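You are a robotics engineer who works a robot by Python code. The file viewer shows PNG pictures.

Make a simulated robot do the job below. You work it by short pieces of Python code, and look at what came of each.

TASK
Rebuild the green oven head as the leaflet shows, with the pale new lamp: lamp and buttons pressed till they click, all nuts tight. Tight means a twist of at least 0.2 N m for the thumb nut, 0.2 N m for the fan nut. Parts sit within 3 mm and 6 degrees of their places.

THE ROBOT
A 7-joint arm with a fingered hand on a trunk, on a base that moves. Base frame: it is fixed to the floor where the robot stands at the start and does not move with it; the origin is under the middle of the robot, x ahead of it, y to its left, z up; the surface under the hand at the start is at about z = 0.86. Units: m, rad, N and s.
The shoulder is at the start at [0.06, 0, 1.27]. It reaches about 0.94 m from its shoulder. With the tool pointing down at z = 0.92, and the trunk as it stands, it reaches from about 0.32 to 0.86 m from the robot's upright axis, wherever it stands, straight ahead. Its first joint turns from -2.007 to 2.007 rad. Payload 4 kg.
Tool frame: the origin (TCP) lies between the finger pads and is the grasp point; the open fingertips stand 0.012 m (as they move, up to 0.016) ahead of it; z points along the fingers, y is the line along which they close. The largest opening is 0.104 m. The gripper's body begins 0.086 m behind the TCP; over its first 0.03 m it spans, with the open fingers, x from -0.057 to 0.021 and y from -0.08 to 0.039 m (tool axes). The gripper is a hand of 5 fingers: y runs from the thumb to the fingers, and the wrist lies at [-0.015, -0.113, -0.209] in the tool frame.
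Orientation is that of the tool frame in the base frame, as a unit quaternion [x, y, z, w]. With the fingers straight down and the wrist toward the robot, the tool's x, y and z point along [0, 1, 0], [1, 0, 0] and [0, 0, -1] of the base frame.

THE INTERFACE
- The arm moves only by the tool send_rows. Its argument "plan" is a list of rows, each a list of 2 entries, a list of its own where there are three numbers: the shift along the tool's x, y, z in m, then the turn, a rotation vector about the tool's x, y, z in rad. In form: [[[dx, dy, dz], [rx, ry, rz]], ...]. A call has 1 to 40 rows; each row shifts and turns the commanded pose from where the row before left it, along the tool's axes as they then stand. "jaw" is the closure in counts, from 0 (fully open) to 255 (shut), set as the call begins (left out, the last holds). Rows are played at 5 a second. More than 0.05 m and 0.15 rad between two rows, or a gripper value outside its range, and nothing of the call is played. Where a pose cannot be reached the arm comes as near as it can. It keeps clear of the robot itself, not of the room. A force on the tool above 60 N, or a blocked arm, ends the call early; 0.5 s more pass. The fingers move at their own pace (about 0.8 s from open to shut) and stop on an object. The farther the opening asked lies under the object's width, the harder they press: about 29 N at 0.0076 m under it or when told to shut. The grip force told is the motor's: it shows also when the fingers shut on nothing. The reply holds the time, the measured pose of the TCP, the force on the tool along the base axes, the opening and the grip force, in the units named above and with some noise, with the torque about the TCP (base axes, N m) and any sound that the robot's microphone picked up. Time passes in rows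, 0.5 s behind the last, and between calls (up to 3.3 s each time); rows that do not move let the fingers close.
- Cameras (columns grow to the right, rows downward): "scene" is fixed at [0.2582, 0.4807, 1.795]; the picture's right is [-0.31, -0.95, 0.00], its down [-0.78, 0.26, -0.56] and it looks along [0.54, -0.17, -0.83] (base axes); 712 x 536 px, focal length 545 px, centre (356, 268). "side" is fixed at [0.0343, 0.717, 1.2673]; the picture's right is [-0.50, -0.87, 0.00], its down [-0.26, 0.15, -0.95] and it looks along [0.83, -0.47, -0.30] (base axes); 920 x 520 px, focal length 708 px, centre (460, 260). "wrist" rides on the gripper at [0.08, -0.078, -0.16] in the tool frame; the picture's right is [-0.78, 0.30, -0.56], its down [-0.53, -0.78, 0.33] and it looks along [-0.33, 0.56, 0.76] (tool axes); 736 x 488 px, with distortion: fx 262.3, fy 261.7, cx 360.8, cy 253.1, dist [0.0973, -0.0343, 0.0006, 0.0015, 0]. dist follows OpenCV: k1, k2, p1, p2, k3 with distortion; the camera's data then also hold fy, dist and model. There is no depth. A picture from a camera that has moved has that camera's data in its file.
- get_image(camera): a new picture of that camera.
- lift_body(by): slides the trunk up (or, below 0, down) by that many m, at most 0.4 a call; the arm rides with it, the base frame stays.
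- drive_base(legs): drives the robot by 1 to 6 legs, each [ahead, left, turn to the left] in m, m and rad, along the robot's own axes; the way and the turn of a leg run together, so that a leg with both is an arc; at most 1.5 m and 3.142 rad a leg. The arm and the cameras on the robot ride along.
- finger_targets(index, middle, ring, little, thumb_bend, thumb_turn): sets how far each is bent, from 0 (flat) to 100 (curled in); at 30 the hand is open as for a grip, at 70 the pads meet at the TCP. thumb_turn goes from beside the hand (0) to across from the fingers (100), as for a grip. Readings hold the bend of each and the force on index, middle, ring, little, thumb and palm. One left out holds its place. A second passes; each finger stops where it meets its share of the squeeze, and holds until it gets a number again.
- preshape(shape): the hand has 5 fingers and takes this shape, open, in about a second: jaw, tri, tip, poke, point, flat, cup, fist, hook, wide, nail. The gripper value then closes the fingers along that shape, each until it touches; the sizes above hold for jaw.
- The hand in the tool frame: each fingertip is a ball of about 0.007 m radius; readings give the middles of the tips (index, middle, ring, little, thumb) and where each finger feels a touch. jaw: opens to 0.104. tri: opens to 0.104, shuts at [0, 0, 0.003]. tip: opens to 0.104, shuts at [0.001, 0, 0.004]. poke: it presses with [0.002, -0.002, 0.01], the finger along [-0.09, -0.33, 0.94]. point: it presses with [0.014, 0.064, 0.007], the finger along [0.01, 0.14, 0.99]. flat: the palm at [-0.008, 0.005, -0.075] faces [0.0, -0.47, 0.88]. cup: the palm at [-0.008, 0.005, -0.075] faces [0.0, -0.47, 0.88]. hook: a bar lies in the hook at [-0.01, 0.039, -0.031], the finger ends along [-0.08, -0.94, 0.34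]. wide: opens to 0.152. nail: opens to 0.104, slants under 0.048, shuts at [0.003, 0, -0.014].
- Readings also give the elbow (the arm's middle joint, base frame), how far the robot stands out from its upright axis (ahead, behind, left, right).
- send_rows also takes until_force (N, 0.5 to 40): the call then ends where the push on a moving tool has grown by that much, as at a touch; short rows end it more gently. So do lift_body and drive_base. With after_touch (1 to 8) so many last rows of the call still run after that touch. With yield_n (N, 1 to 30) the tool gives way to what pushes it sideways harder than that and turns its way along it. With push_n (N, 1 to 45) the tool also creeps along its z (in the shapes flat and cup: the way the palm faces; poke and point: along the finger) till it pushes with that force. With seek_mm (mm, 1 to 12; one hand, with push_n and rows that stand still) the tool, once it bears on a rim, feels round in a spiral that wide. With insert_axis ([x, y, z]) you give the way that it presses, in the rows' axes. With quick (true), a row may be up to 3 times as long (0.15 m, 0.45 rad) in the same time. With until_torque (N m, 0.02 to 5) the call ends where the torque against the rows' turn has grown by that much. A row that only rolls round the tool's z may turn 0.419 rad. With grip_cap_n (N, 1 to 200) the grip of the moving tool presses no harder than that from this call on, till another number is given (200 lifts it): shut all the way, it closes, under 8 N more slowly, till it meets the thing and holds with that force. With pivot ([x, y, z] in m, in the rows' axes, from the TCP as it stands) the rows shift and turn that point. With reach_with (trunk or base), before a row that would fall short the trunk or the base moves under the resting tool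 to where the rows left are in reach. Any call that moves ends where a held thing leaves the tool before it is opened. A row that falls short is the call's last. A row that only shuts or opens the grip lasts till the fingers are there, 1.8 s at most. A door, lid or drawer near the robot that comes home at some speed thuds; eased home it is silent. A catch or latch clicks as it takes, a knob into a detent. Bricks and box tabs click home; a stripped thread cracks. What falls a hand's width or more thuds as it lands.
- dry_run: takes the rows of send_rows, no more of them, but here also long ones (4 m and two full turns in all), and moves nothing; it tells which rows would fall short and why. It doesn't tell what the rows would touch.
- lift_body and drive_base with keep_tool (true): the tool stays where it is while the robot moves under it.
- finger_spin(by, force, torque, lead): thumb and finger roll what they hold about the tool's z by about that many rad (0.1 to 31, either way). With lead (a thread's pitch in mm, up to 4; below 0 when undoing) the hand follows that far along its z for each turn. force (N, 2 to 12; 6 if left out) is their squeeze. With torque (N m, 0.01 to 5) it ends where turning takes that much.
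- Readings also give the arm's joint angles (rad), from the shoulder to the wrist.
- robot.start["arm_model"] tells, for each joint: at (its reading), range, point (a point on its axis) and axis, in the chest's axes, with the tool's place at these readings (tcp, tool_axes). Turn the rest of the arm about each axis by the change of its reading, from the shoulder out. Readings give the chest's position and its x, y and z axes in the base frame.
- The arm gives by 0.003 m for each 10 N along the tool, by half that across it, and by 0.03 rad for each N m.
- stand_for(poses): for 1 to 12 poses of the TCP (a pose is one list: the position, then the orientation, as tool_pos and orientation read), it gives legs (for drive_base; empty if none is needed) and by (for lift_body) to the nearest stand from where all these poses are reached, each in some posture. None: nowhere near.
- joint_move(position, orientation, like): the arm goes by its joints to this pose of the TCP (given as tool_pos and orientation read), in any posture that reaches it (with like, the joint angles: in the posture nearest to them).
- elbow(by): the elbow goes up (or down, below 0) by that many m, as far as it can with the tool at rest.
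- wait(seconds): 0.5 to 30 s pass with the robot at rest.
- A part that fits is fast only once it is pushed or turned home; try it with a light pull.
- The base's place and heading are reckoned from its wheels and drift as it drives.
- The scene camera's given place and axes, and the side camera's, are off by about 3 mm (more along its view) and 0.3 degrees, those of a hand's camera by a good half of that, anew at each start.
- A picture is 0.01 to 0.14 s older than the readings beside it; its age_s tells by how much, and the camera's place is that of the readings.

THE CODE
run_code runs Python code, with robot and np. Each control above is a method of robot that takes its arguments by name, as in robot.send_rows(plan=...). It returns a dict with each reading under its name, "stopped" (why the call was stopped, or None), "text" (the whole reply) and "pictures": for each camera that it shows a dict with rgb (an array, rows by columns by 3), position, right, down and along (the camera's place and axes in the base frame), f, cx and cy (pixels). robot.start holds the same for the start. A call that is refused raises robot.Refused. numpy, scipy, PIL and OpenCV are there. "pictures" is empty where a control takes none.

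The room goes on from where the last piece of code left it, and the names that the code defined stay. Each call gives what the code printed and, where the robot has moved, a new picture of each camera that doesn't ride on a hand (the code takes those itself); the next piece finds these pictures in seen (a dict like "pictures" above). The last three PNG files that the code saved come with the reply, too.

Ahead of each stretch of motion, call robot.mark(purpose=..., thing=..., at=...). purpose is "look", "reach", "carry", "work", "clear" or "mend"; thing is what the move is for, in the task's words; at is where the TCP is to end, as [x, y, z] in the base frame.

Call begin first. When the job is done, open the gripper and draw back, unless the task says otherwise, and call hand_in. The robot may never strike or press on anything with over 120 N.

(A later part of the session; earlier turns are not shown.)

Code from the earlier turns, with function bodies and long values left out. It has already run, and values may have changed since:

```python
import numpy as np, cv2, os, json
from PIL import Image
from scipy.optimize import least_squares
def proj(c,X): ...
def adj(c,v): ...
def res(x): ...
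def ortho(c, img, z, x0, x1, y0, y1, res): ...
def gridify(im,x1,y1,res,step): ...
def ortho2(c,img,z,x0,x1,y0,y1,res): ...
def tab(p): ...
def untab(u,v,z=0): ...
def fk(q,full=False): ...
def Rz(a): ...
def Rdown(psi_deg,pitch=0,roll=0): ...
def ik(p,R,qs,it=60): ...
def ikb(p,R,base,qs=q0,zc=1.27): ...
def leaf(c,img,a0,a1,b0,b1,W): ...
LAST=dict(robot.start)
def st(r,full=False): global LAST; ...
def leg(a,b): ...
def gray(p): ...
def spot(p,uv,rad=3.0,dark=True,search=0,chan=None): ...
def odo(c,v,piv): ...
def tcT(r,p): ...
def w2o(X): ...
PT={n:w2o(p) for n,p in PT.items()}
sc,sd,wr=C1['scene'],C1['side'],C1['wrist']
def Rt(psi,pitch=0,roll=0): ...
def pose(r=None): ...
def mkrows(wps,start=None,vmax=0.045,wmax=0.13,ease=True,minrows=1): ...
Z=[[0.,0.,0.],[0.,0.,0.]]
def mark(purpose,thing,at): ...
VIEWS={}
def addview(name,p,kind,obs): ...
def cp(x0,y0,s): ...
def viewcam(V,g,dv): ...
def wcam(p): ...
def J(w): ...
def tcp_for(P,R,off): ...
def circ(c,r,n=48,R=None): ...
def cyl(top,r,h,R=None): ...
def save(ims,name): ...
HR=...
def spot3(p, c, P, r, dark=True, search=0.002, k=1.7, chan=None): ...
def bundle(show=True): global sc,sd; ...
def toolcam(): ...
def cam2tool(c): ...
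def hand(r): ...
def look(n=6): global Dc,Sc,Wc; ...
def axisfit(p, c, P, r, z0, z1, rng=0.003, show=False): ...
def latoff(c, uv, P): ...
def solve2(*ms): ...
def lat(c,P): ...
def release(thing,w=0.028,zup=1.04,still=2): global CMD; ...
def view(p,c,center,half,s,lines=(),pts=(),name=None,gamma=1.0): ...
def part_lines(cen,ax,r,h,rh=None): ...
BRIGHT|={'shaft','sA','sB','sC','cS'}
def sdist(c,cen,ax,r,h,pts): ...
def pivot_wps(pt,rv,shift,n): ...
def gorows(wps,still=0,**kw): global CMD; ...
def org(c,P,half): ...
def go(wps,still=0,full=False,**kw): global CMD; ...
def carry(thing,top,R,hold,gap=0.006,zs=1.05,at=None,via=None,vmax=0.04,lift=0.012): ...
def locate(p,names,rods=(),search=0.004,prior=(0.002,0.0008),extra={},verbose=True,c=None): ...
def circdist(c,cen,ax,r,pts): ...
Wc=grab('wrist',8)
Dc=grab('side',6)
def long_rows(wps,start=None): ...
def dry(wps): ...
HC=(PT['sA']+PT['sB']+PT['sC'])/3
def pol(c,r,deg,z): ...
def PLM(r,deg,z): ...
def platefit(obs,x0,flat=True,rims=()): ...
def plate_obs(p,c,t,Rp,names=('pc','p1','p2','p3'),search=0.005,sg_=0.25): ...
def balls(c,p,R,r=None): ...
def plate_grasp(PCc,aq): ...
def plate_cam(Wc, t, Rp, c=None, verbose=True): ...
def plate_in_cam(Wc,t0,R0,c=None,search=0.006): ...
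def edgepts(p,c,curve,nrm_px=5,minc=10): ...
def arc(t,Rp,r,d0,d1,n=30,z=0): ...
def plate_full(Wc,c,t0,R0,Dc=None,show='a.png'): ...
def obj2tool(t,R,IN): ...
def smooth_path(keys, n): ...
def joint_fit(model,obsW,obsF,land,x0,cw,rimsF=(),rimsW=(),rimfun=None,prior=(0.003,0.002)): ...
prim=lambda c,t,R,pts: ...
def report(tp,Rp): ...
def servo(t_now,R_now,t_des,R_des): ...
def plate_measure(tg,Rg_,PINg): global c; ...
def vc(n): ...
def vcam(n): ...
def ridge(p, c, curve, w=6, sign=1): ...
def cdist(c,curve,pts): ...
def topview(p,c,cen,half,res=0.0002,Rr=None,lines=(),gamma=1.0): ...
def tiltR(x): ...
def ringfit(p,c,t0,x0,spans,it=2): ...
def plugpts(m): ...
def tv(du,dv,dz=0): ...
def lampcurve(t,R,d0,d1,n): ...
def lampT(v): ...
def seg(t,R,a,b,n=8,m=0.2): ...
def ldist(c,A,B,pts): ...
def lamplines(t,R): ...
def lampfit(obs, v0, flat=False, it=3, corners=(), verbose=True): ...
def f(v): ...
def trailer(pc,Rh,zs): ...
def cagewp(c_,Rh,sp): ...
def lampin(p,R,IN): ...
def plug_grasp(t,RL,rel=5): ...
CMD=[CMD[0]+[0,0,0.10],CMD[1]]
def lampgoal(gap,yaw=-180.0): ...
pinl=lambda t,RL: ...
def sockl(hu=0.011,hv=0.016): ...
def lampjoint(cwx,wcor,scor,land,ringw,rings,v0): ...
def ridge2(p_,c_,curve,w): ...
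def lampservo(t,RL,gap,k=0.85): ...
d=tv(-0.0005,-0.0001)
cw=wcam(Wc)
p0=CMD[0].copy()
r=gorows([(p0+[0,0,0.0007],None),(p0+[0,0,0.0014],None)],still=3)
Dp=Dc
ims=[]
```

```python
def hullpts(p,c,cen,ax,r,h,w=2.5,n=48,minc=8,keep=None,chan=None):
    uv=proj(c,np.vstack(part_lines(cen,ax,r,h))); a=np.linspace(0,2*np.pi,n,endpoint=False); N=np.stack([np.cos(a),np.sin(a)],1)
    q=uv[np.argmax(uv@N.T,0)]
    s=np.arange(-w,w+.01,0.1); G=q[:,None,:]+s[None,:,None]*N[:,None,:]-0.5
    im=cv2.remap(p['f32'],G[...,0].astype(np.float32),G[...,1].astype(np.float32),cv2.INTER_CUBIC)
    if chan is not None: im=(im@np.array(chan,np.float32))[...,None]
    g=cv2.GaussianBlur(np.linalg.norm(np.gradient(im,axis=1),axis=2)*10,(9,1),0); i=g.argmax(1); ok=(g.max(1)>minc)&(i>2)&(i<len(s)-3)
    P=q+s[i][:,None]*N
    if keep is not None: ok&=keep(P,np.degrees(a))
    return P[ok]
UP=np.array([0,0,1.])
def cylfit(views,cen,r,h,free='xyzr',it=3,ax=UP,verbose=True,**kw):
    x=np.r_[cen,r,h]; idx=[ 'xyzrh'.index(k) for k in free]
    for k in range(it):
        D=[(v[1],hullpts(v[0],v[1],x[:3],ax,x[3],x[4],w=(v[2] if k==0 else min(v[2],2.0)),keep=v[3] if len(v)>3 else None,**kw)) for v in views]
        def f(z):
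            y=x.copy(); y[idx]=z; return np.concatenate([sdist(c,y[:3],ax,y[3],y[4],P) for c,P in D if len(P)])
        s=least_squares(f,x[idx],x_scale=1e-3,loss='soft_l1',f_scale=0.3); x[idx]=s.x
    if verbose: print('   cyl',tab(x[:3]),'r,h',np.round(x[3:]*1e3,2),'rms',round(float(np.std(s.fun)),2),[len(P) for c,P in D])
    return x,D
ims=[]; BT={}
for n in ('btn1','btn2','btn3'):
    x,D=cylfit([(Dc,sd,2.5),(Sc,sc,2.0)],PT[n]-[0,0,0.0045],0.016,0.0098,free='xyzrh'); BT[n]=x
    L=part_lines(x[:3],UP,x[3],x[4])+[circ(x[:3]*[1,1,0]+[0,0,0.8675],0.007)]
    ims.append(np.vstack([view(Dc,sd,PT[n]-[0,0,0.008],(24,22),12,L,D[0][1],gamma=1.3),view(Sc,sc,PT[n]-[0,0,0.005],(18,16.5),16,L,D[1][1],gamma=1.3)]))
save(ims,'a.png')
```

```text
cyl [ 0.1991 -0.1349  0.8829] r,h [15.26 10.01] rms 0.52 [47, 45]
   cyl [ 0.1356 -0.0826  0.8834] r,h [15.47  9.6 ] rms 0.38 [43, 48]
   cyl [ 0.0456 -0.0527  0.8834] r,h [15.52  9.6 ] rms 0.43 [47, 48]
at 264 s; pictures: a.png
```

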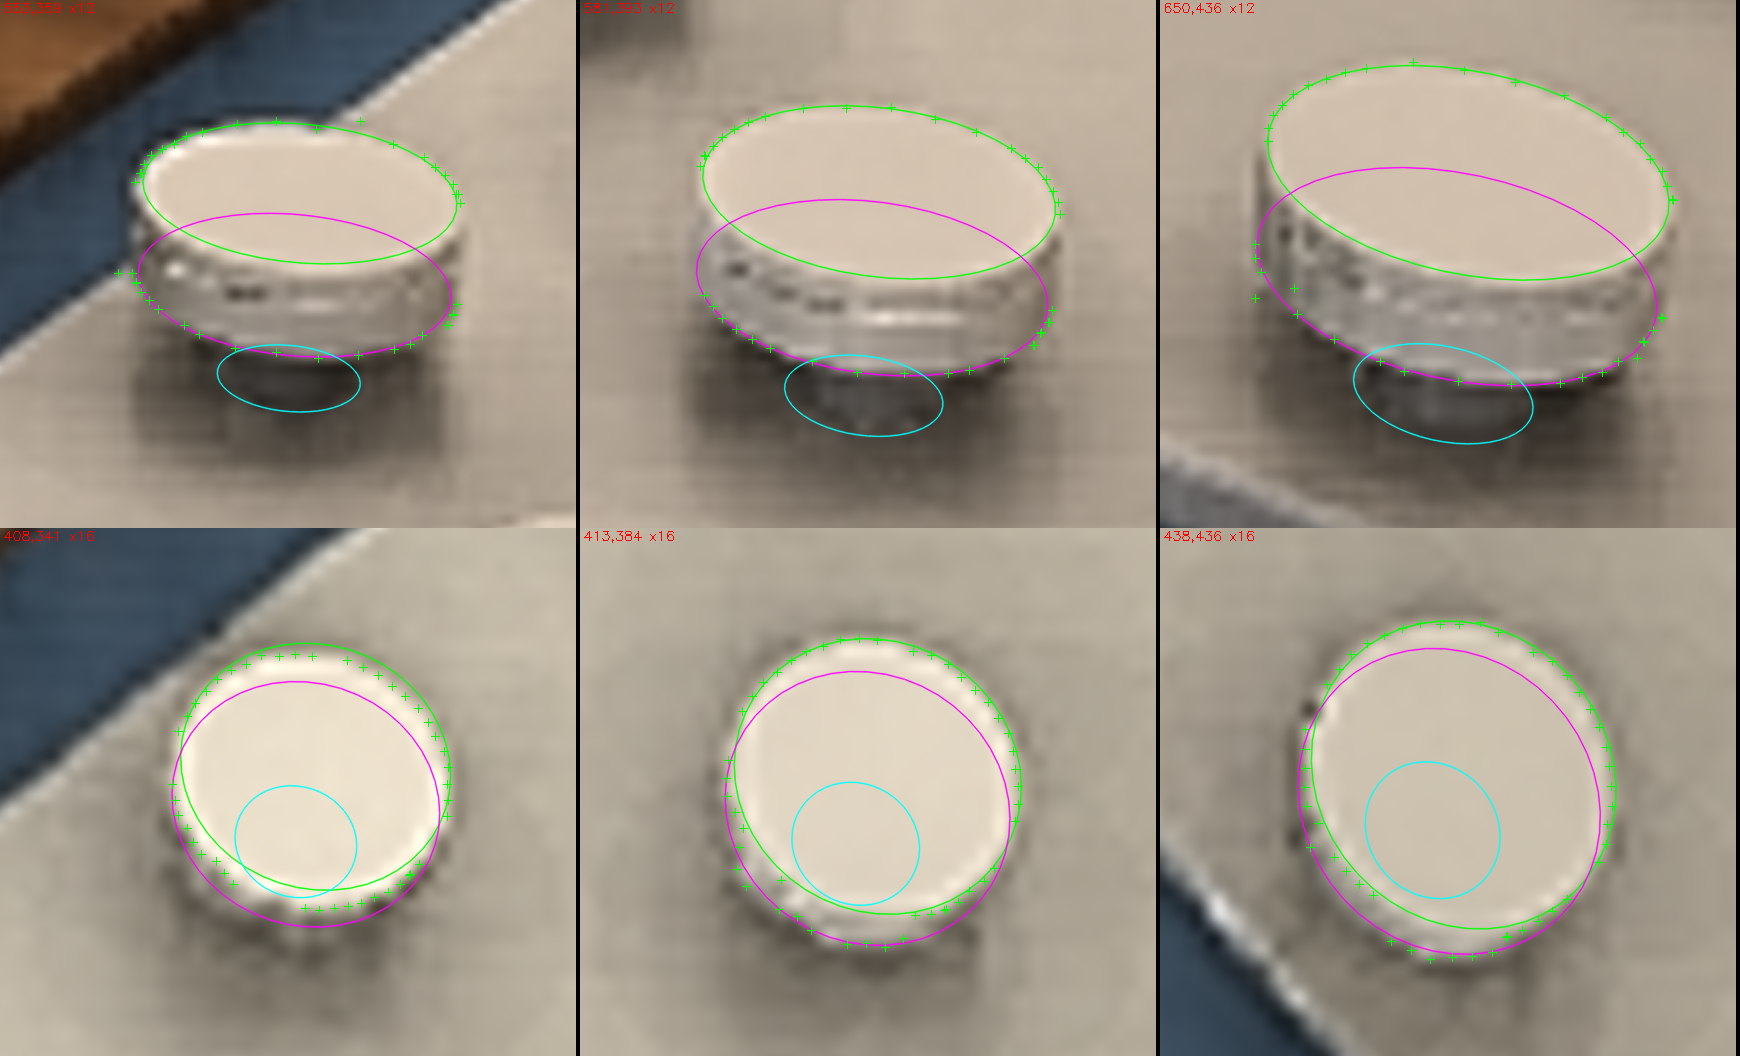

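```python
RB,HB=0.0157,0.0098
BT={'btn1':untab(0.1987,-0.134,0.8833),'btn2':untab(0.1356,-0.0826,0.8833),'btn3':untab(0.0456,-0.0527,0.8833)}
HOLDB=np.array([0,-0.0012,0.0043])   # middle of the disc in the tool frame
def fingermask(c,rad=0.0105):
    p,R=cam2tool(c); T=np.array(LAST['fingertips']); B=[]
    for i in (0,1,4):
        sg=1 if i<4 else -1
        for d in [(0,0,0),(0,0.003*sg,-0.008),(0,0.006*sg,-0.016),(0,0.010*sg,-0.026),(0,0.013*sg,-0.038)]:
            P=p+R@(T[i]+d); B.append((proj(c,P),c['fx']*rad/((P-c['t'])@c['R'][:,2])))
    for q,rr in [((0.002,-0.04,-0.05),0.015),((0.004,-0.04,-0.065),0.018),((0.004,-0.038,-0.08),0.02)]:
        P=p+R@np.array(q); B.append((proj(c,P),c['fx']*rr/((P-c['t'])@c['R'][:,2])))
    return lambda P,a: np.all([np.linalg.norm(P-u,axis=1)>r_ for u,r_ in B],0)
Rg=Rt(-133); g=tcp_for(BT['btn1'],Rg,HOLDB); p0=CMD[0].copy()
wp=[(p0+[0,0,0.012],None,0.012),(p0+tv(-0.008,0.002,0.03),None,0.02),(g*[1,1,0]+tv(0.02,-0.004,0.975),Rt(-145,2)),(g+[0,0,0.04],Rg,0.03),(g+[0,0,0.018],Rg,0.015)]
rows,end=mkrows(wp); t_=robot.dry_run(plan=rows)['text']; print(t_[:30])
mark('clear','pale new lamp',p0+[0,0,0.03])
r=st(robot.send_rows(plan=[Z],jaw=J(0.044))); hand(r)
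mark('reach','white button',g)
r=go(wp,still=1); hand(r)
look(6); cw=wcam(Wc); p,R=cam2tool(cw)
x,D=cylfit([(Wc,cw,5,fingermask(cw))],BT['btn1'],RB,HB,free='xy'); print('button - plan',np.round((x[:3]-BT['btn1'])*1e3,1),'tool - cmd',np.round((p-CMD[0])*1e3,1))
save([view(Wc,cw,x[:3],(70,70),6,part_lines(x[:3],UP,RB,HB)+balls(cw,p,R),D[0][1]),view(Dc,sd,HC*[1,1,0]+[0,0,0.955],(90,60),6)],'a.png')
```

```text
every row is in reach
fingerti
t=265.3 tab [ 0.2934 -0.1554  0.9599] F [0.4, -0.3, 0.3] T [-0.03, 0.0, 0.0] w 0.0433 0.2 stop: None
   tips [[8.9, 29.2, 3.9], [-9.1, 28.8, 4.3], [-0.1, -29.7, 2.4]] ff [0.1, 0.1, 0.1, 0.0, 0.0, 0.1] touch None []
t=268.2 tab [ 0.197  -0.1366  0.9063] F [-0.5, -0.6, -0.4] T [0.03, 0.0, 0.0] w 0.0433 0.1 stop: None
   rows 12 err mm [-0.2 -1.9  0.7] rot [-0.002  0.    -0.003] q [1.279, 1.028, 0.33, 2.068, -2.632, 0.672, 2.672] []
   tips [[8.9, 29.2, 3.9], [-9.1, 28.8, 4.3], [-0.1, -29.7, 2.4]] ff [0.0, 0.0, 0.0, 0.0, 0.1, 0.0] touch None []
   cyl [ 0.1978 -0.1327  0.8833] r,h [15.7  9.8] rms 0.4 [35]
button - plan [-1.4  0.9  0. ] tool - cmd [-1.1 -0.9  1. ]
at 268 s; pictures: scene, side, a.png
```

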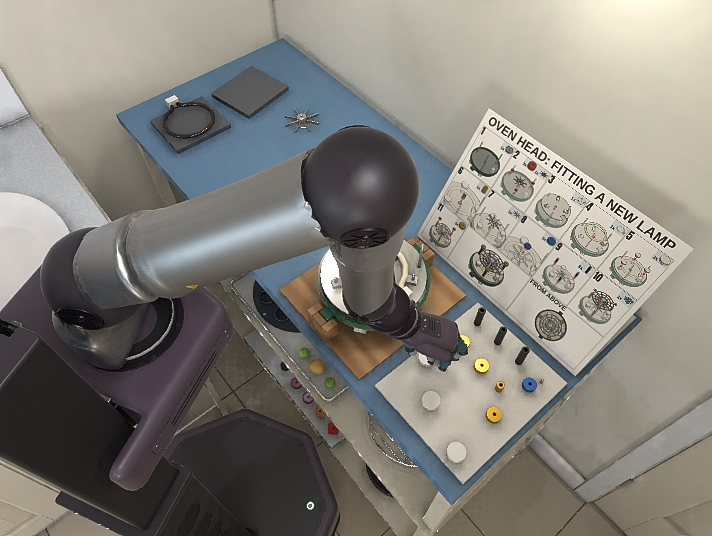

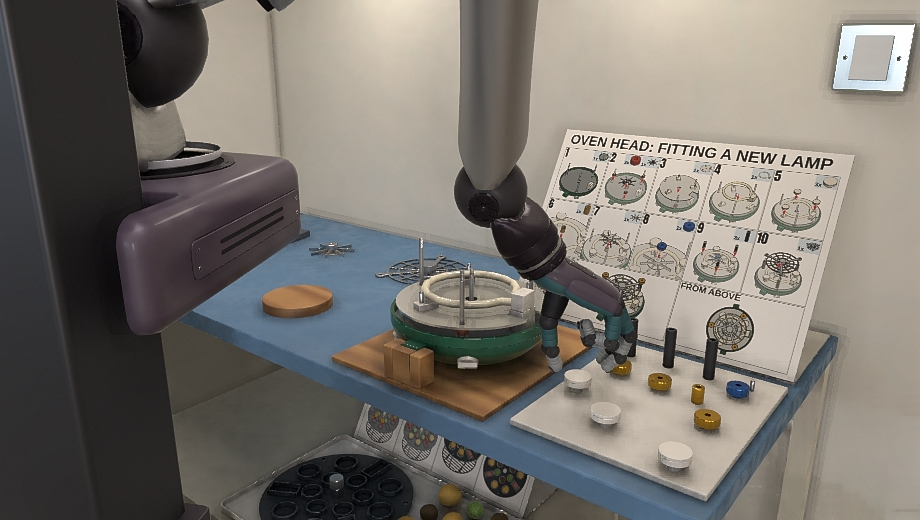

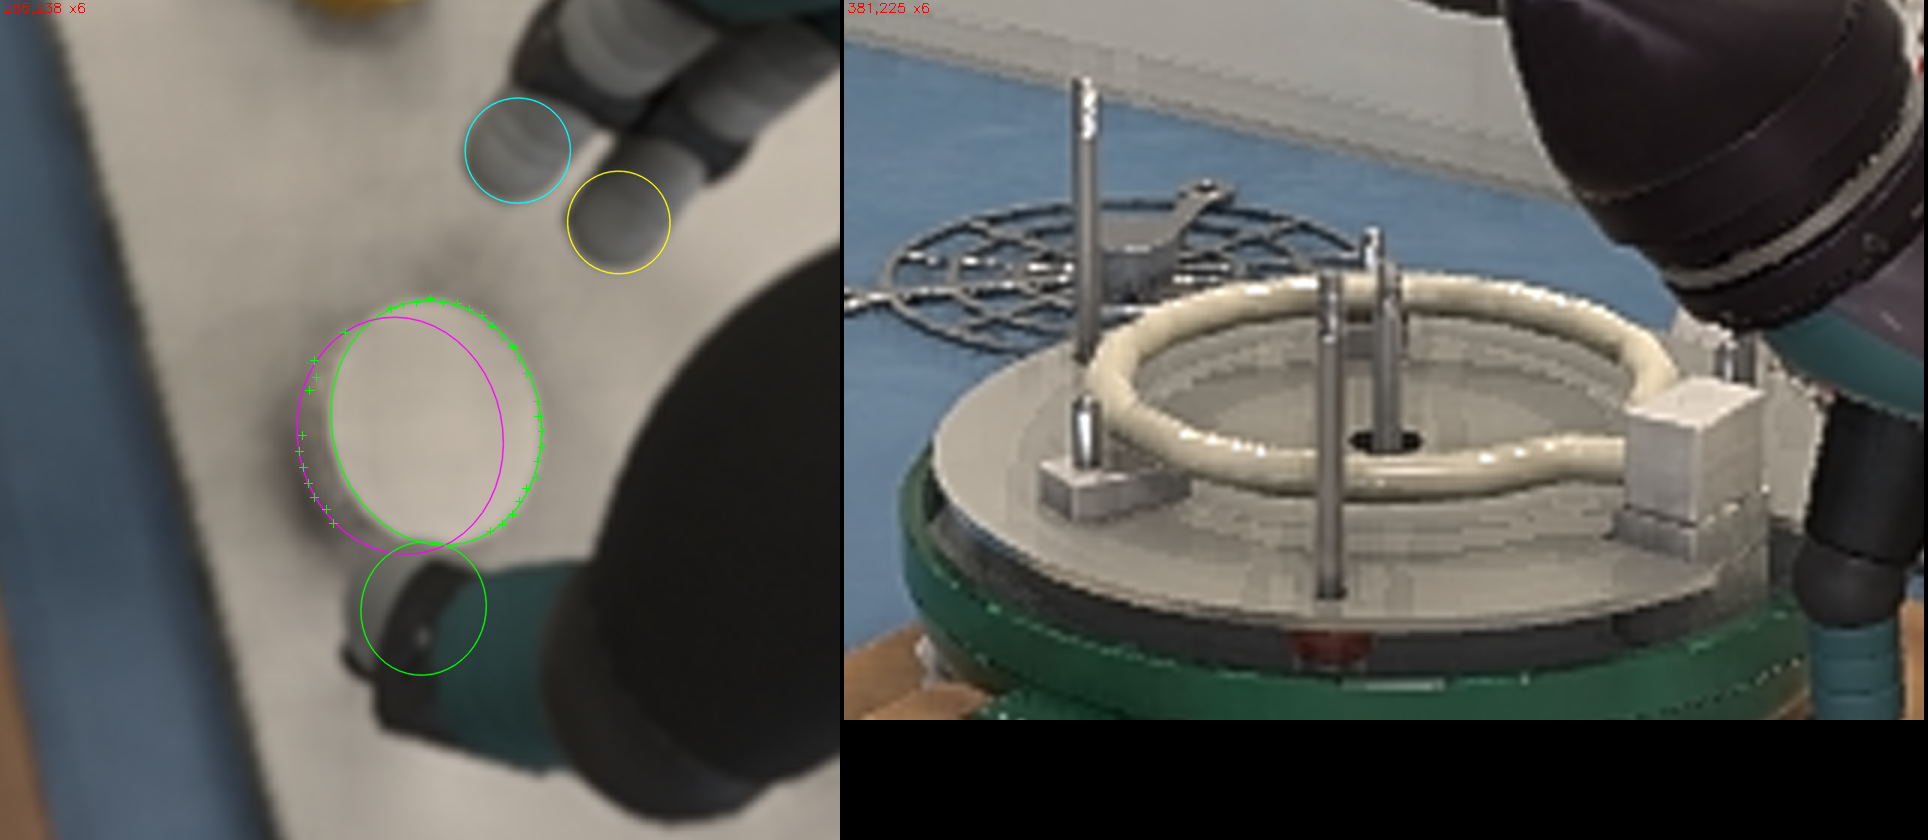

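```python
HOLDB=np.array([0,0.0008,0.0040])
def pick(thing,cen,Rg,hold,cap,lift=0.02,still=4,k=1.0,push=None):
    # cen: the part's middle in the frame of the last wrist picture cw
    pc_,_=cam2tool(cw); off=CMD[0]-pc_; off[2]=np.clip(CMD[0][2]-(pc_[2]+pose()[0][2])/2,-0.0015,0.0015)*0.5
    g=tcp_for(cen,Rg,hold)+off
    r=go([(g+[0,0,0.005],Rg,0.007),(g,Rg,0.003)],until_force=3)
    if r['stopped']: hand(r); return None
    r=st(robot.send_rows(plan=[Z]*still,jaw=255,grip_cap_n=cap)); hand(r); return r
r=pick('white button',x[:3],Rg,HOLDB,7.5)
p0=CMD[0].copy(); mark('carry','white button',PT['q1']+[0,0,0.005])
r=gorows([(p0+[0,0,0.003],None),(p0+[0,0,0.010],None),(p0+[0,0,0.022],None)],grip_cap_n=10); hand(r)
look(6); cw=wcam(Wc); p,R=cam2tool(cw)
x,D=cylfit([(Wc,cw,5,fingermask(cw))],p+R@HOLDB,RB,HB,free='xy'); print('in tool',R.T@(x[:3]-p))
L=part_lines(x[:3],UP,RB,HB)
save([view(Wc,cw,x[:3],(50,50),8,L+balls(cw,p,R),D[0][1]),view(Dc,sd,x[:3]-[0,0,0.008],(40,40),11,L+[circ(x[:3]-[0,0,0.016],0.006)])],'a.png')
```

```text
t=269.8 tab [ 0.1977 -0.132   0.8884] F [0.4, -0.1, -0.1] T [-0.01, -0.02, -0.02] w 0.0433 0.1 stop: None
   rows 5 err mm [-1.7 -1.   1.5] rot [-0.    -0.002 -0.003] q [1.405, 1.129, 0.45, 2.051, -2.627, 0.761, 2.538] []
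t=271.6 tab [ 0.1978 -0.1322  0.8885] F [0.2, 0.9, -0.2] T [0.01, 0.0, 0.0] w 0.0247 7.6 stop: None
   tips [[9.6, 19.7, 3.4], [-8.8, 18.9, 4.0], [-0.2, -20.1, 4.1]] ff [3.6, 3.8, 0.0, 0.0, 6.8, 0.1] touch [[0.006, 0.0149, 0.0037], [-0.0064, 0.0146, 0.0026], None, None, [0.0001, -0.0146, 0.0023]] []
t=272.8 tab [ 0.1992 -0.131   0.9095] F [-0.4, 0.9, 0.4] T [0.0, 0.04, -0.03] w 0.0247 9.9 stop: None
   err mm [-0.7  0.5  0.6] rot [-0.002 -0.002 -0.003] q [1.412, 1.059, 0.466, 2.087, -2.587, 0.735, 2.52] []
   tips [[8.8, 18.4, 4.3], [-8.8, 18.9, 4.0], [-0.2, -20.1, 4.1]] ff [5.0, 5.2, 0.0, 0.1, 9.3, 0.1] touch [[0.0064, 0.0161, 0.0027], [-0.0068, 0.0148, 0.0042], None, None, [-0.0001, -0.0152, 0.0022]] []
   cyl [ 0.1961 -0.1297  0.9053] r,h [15.7  9.8] rms 0.71 [9]
in tool [-0.0018 -0.001   0.004 ]
at 273 s; pictures: scene, side, a.png
```

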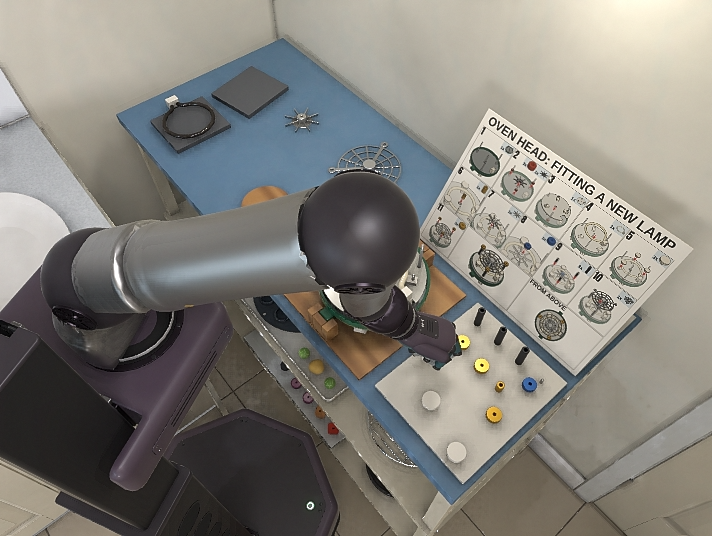

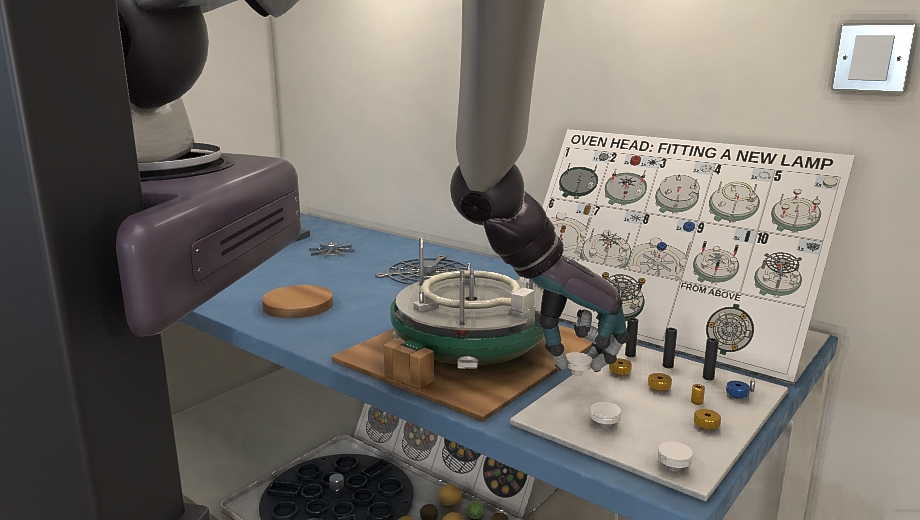

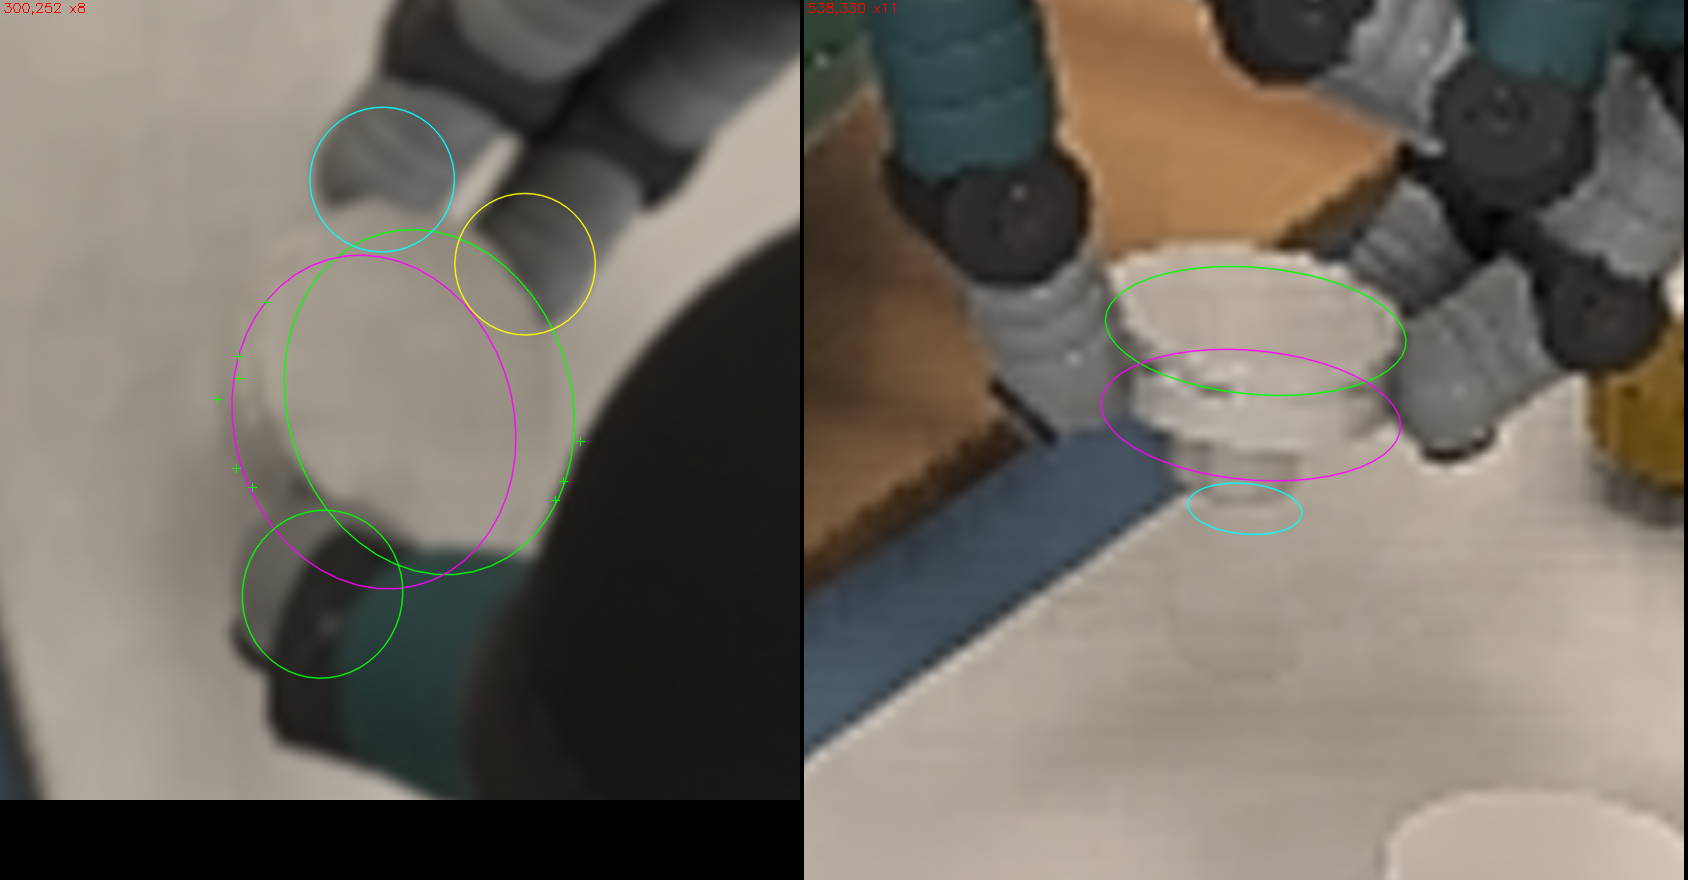

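```python
HB_=np.array([0.0001,0.0002,0.0175]); Rq=Rt(-130)
PT['q1'][2]=PT['q2'][2]=PT['q3'][2]=0.9622
r=carry('white button',PT['q1'],Rq,HB_,gap=0.007,zs=1.042,lift=0.02)
look(8); cw=wcam(Wc); p,R=cam2tool(cw)
b=p+R@HB_
L=part_lines(b+[0,0,0.016],UP,RB,HB)+[circ(b,0.006)]+cyl(PT['q1'],0.0025,0.016)
save([view(Wc,cw,(320,310),(130,120),3.6,L+[circ(PT['sA'],0.0025),circ(PT['shaft'],0.0025)]),view(Dc,sd,b,(32,32),13.5,L)],'a.png')
save([view(Sc,sc,b,(36,36),12,L)],'b.png')
```

```text
t=276.4 tab [ 0.4219 -0.2148  0.9879] F [-0.7, -0.2, -0.9] T [-0.03, -0.01, 0.02] w 0.0247 9.8 stop: None
   rows 16 err mm [-0.5 -1.9  1.2] rot [-0.006 -0.001 -0.005] q [0.768, 0.864, 0.557, 2.005, -1.841, 0.846, 2.396] []
   tips [[8.8, 18.4, 4.3], [-8.8, 18.9, 4.0], [-0.2, -20.1, 4.1]] ff [4.9, 5.3, 0.1, 0.1, 9.2, 0.1] touch [[0.0064, 0.0163, 0.0027], [-0.0053, 0.015, 0.0043], None, None, [-0.0001, -0.0153, 0.0023]] []
at 276 s; pictures: scene, side, a.png, b.png
```

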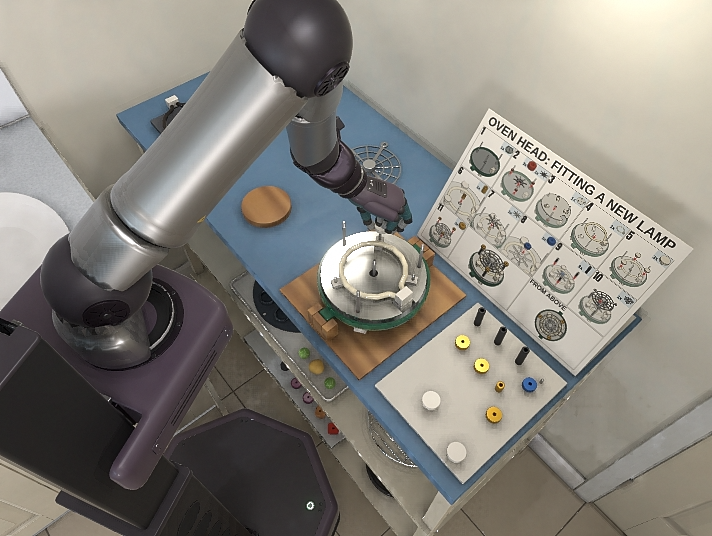

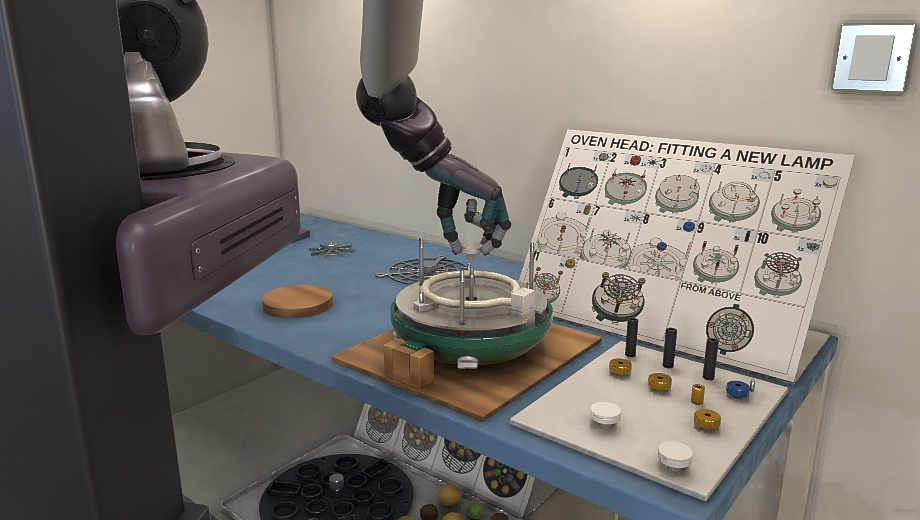

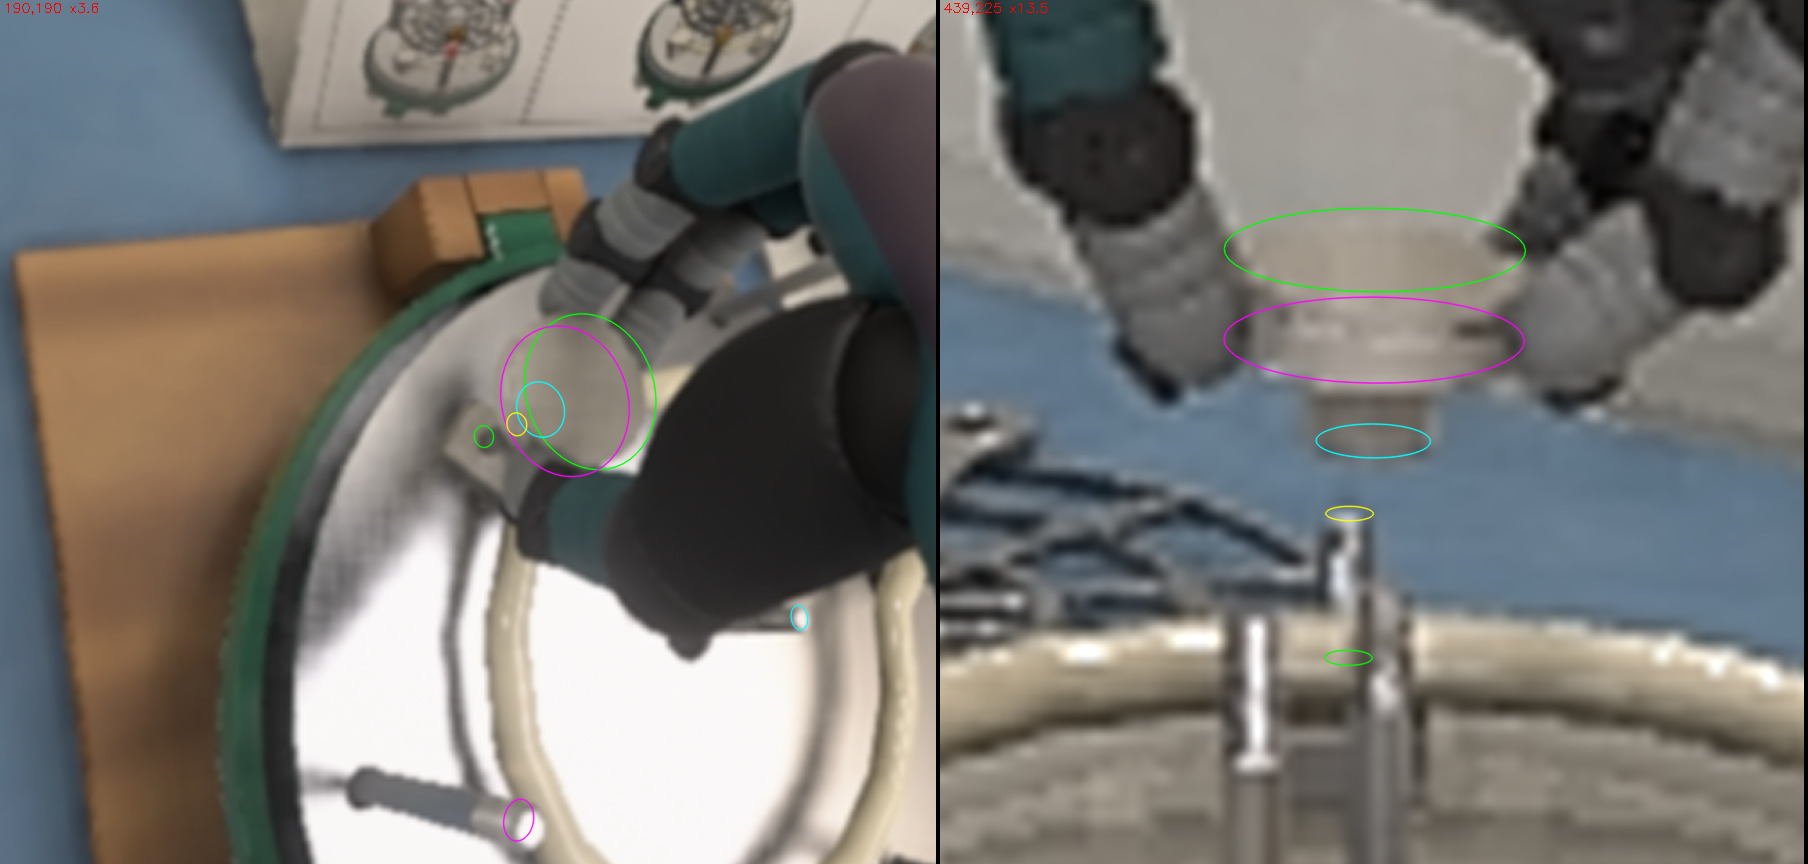

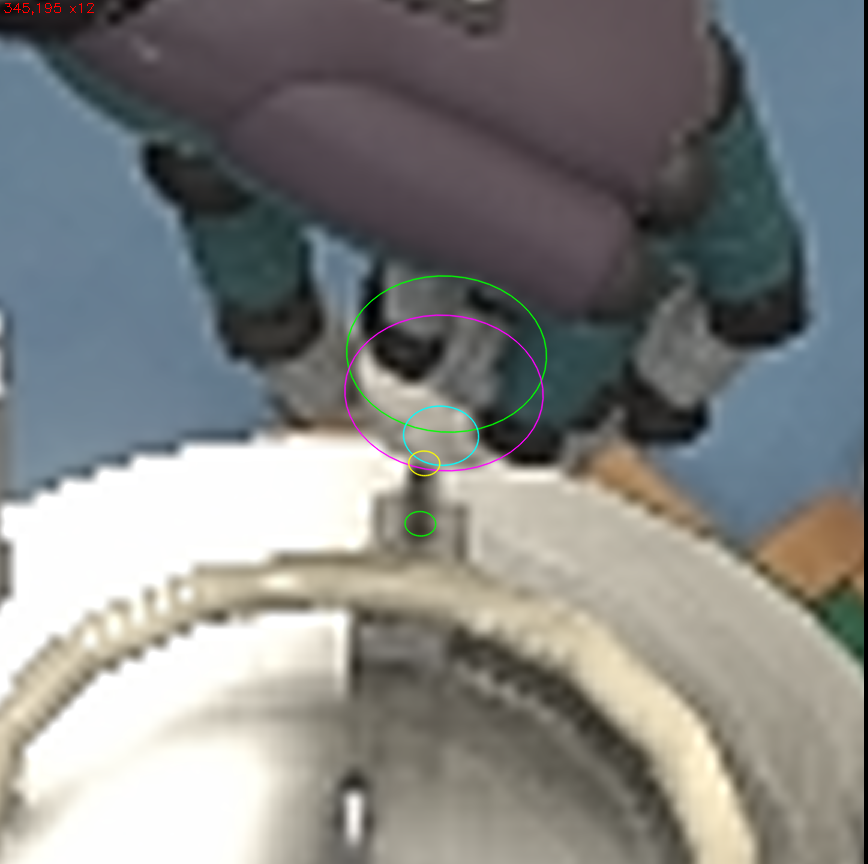

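```python
import inspect
print(HR,BRIGHT,list(PT))
p,R=pose(); print(tab(p),tab(CMD[0]))
bb=p+R@np.array(HB_)
def btnlines(bb,R=None):
    return [circ(bb,0.00625),circ(bb+[0,0,0.011],0.00625),circ(bb+[0,0,0.011],RB),circ(bb+[0,0,0.011+HB],RB)]
L=btnlines(bb)+cyl(PT['q1'],0.0025,0.016)
ims=[view(Wc,cw,PT['q1'],50,6,L),view(Dc,sd,PT['q1'],30,10,L),view(Sc,sc,PT['q1'],25,12,L)]
save(ims,'a.png')
ims=[view(Wc,cw,PT['q1'],50,6),view(Dc,sd,PT['q1'],30,10),view(Sc,sc,PT['q1'],25,12)]
save(ims,'b.png')
Image.fromarray(Wc['rgb']).save('c.png')
```

```text
{'h1': 0.002, 'h2': 0.002, 'sleeve': 0.003, 'blue': 0.0025, 'nut1': 0.0025, 'nut2': 0.0025, 'nut3': 0.0025, 'red1': 0.0033, 'red2': 0.0033, 'red3': 0.0033, 'p1': 0.0036, 'p2': 0.0036, 'p3': 0.0036, 'shaft': 0.0021, 'sA': 0.0021, 'sB': 0.0021, 'sC': 0.0021, 'cS': 0.0065, 'tube1': 0.0035, 'tube2': 0.0035, 'tube3': 0.0035, 'bfan': 0.0033, 'pc': 0.0082, 'g2': 0.0033, 'sfan': 0.0033} {'sC', 'shaft', 'sA', 'cS', 'sB'} ['red1', 'red2', 'red3', 'nut1', 'nut2', 'nut3', 'blue', 'sleeve', 'tube1', 'tube2', 'tube3', 'btn1', 'btn2', 'btn3', 'tray1', 'tray2', 'tray3', 'tray4', 'peg', 'h1', 'h2', 'sA', 'sB', 'sC', 'shaft', 'cA', 'cB', 'cC', 'cS', 'pc', 'p1', 'p2', 'p3', 'q1', 'q2', 'q3', 'bfan', 'sfan', 'gtop', 'g1', 'g2', 'g3', 'b1', 'b2', 'b3', 'pad1', 'pad2', 'pad3', 'pad4', 'pad5', 'q3f', 'old_red1', 'old_red2', 'old_red3', 'old_pc', 'old_p1', 'old_p2', 'old_p3', 'old_q1', 'old_q2', 'old_q3', 'old_bfan', 'stand_q1', 'stand_q2', 'stand_q3', 'stand_p1', 'stand_p2', 'stand_p3', 'stand_pc', 'so', 'si']
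[ 0.4219 -0.2148  0.9879] [ 0.4231 -0.2132  0.9867]
at 276 s; pictures: a.png, b.png, c.png
```

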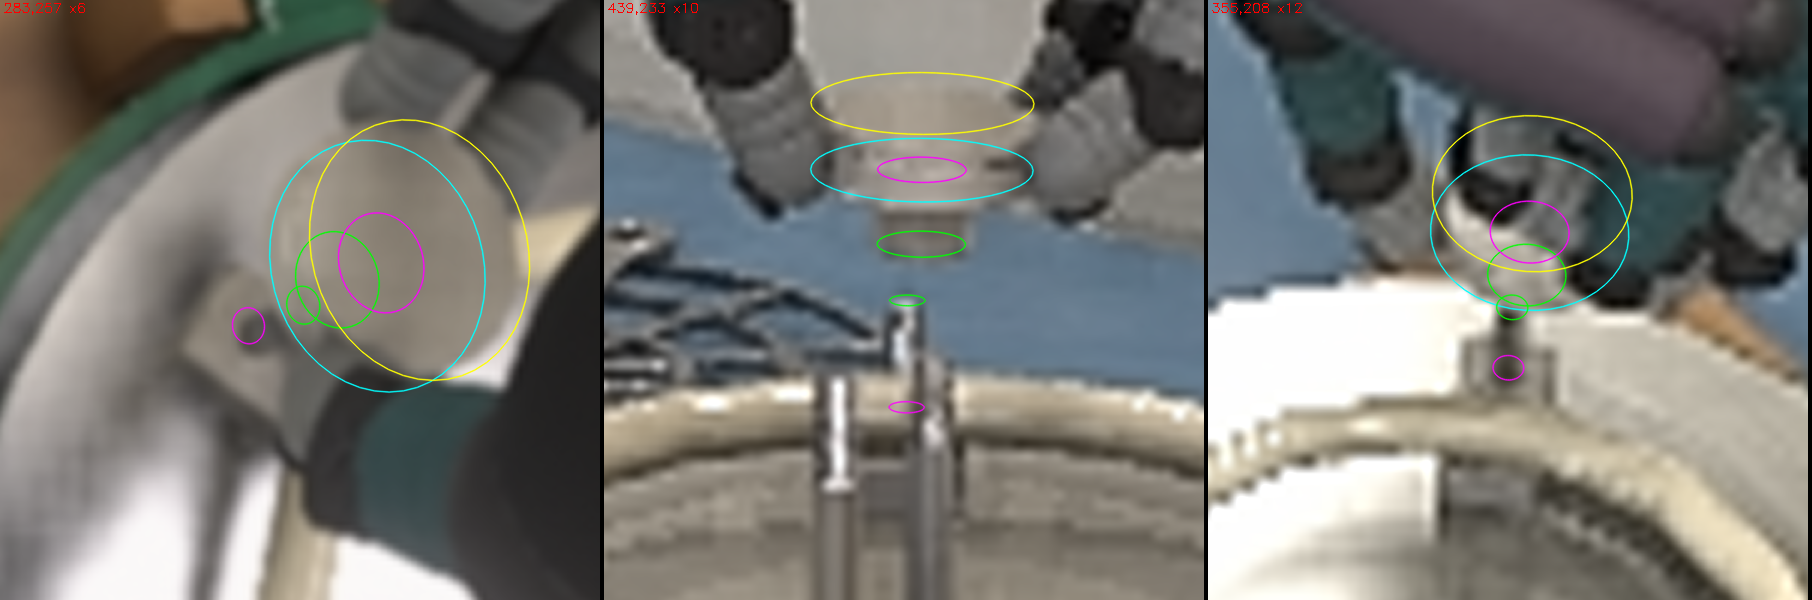

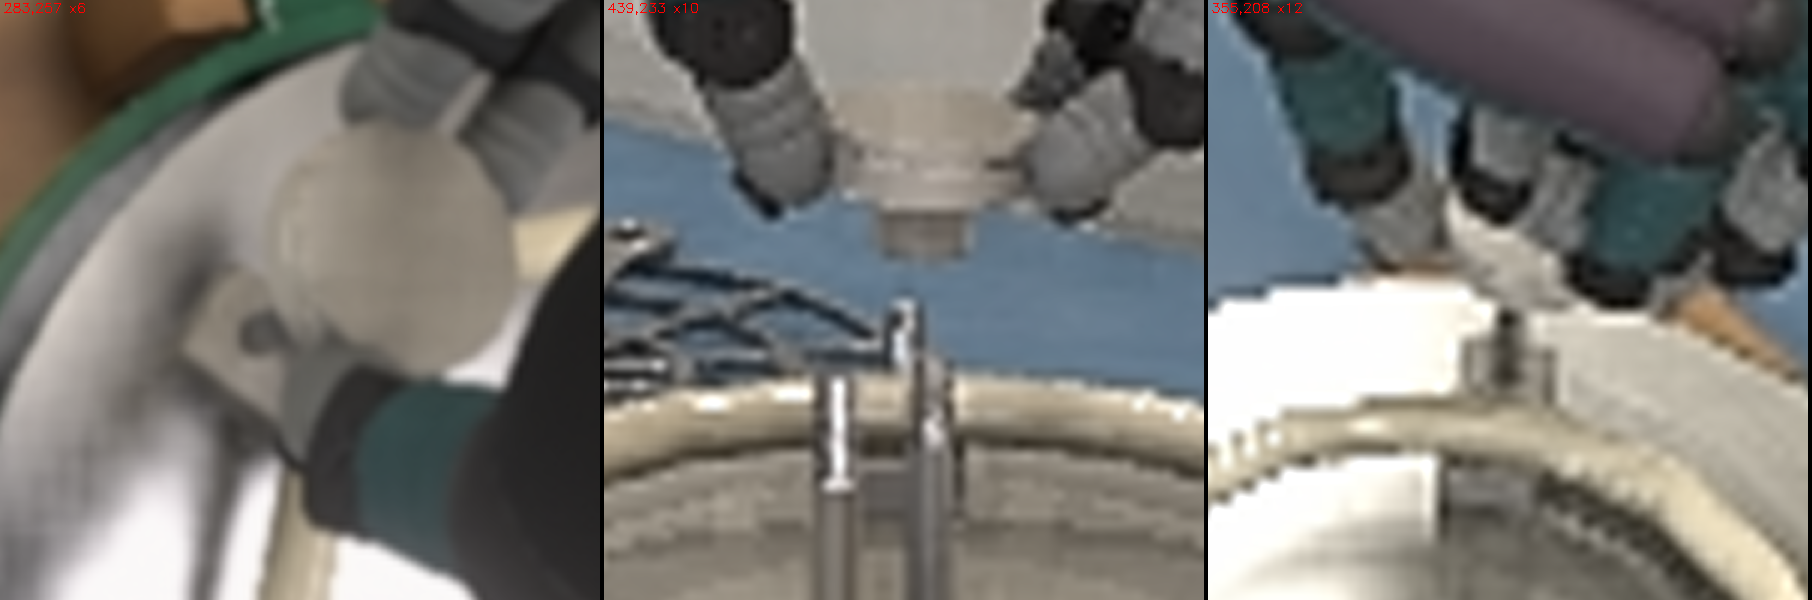

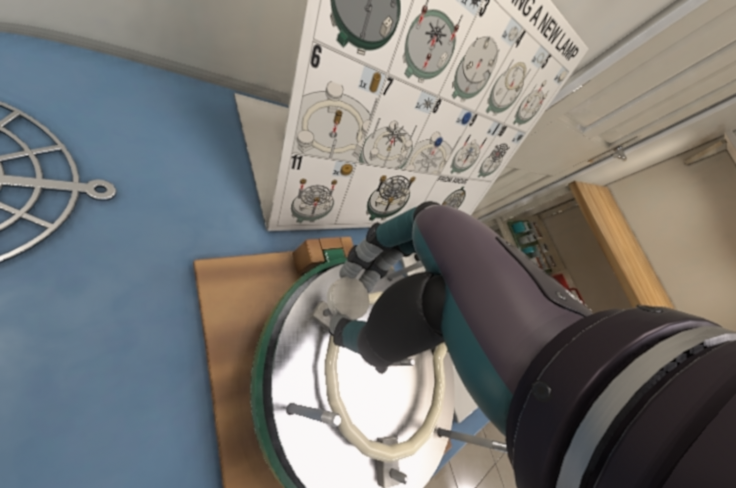

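```python
c2,o=locate(Wc,['sA','sC'],rods=[('sA',0.945,0.985),('sC',0.945,0.985),('q1',0.9465,0.9495)],c=cw)
print(o)
p,R=pose()
pc_,Rc_=cam2tool(c2); print(tab(pc_),tab(p))
bb=pc_+Rc_@np.array(HB_)
L=btnlines(bb)+cyl(PT['q1'],0.0025,0.016)
ims=[view(Wc,c2,PT['q1'],50,8,L),view(Wc,c2,PT['sA'],(70,50),6,cyl(PT['sA'],0.0025,0.067)+cyl(PT['q3'],0.0025,0.016))]
save(ims,'a.png')
print(tab(bb),tab(PT['q1']))
# side
ob=axisfit(Dc,sd,bb,0.00625,0.9712,0.9745,0.004); op=axisfit(Dc,sd,PT['q1'],0.0025,0.954,0.960,0.002); print(ob,op)
print((bb-PT['q1'])@ob[1]+ob[0]-op[0])
x,D=cylfit([(Wc,c2,2.5)],bb+[0,0,0.011+HB/2],RB,HB,free='xy')
```

```text
cam corr [-0.0015  0.0141  0.0007  0.0045 -0.0012  0.0011] {'sA': [-0.7, -1.0], 'sC': [0.6, 1.5]} [('sA', np.float64(-0.05), np.float64(2.65)), ('sC', np.float64(0.12), np.float64(2.8)), ('q1', np.float64(-0.05), np.float64(2.95))]
{'sA': (array([337.2914, 420.6266]), 0.35), 'sC': (array([506.0169, 446.0123]), 0.35)}
[ 0.4227 -0.2163  0.9903] [ 0.4219 -0.2148  0.9879]
[ 0.4224 -0.2166  0.9728] [ 0.423  -0.2134  0.9622]
(np.float64(-0.00045000000000002156), array([-0.5071, -0.8619,  0.    ]), np.float64(0.005999999999999998)) (np.float64(-0.0013000000000000012), array([-0.5049, -0.8632,  0.    ]), np.float64(0.0021000000000000003))
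0.003253527611892659
   cyl [ 0.4223 -0.2156  0.9887] r,h [15.7  9.8] rms 0.9 [30]
at 276 s; pictures: a.png
```

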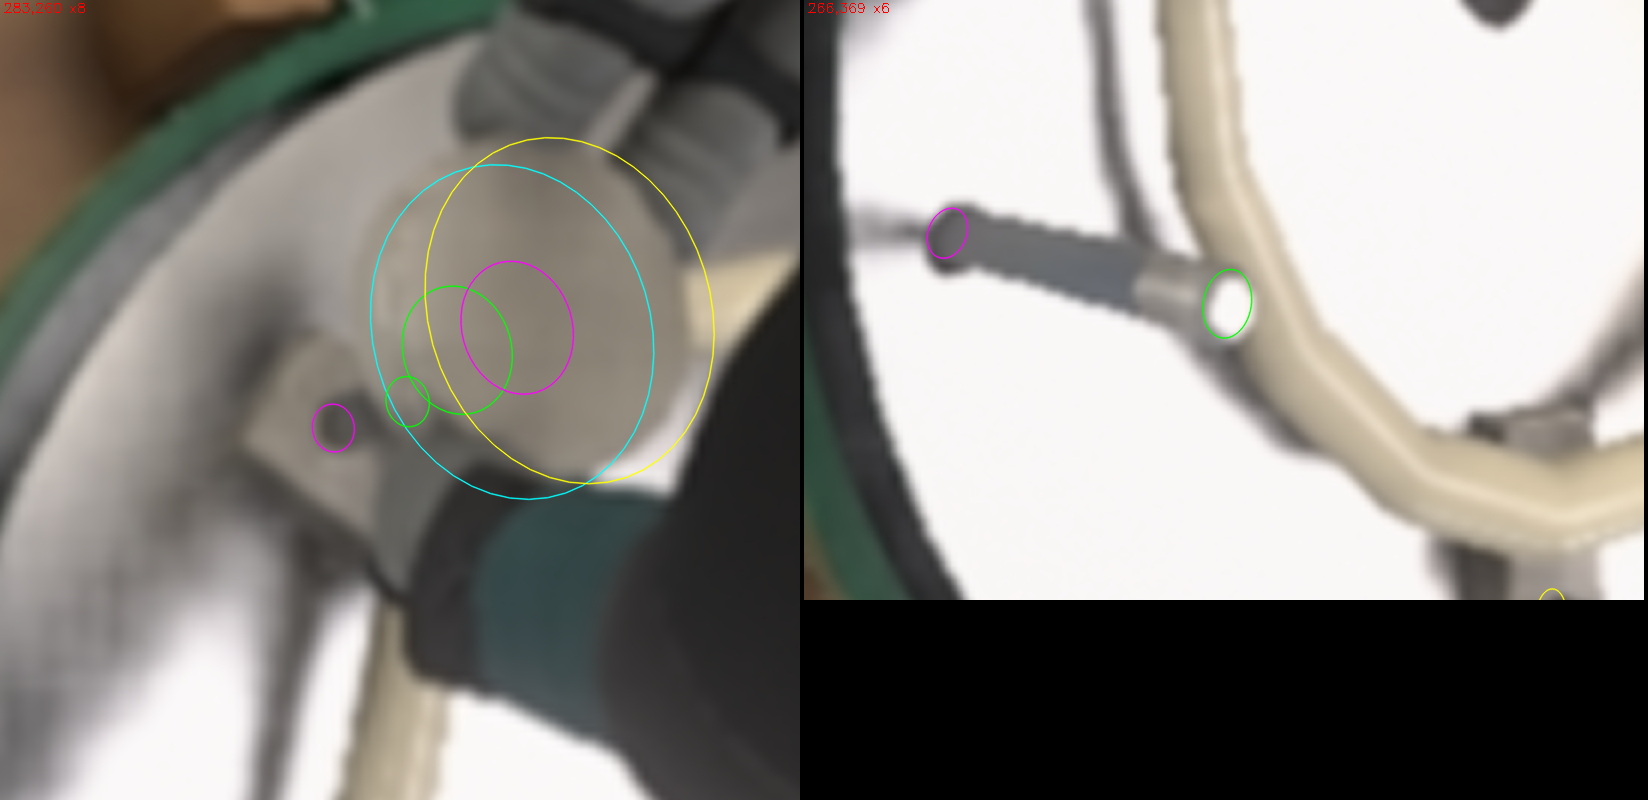

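```python
def enh(im,lo=None,hi=None):
    g=im.astype(np.float32); lo=np.percentile(g,2) if lo is None else lo; hi=np.percentile(g,98) if hi is None else hi
    return np.ascontiguousarray(np.clip((g-lo)/(hi-lo)*255,0,255).astype(np.uint8))
a=enh(view(Wc,c2,[345,300],36,13),70,190)
b=enh(view(Dc,sd,[471,252],22,20),70,200)
save([a,b],'a.png')
```

```text
at 276 s; pictures: a.png
```

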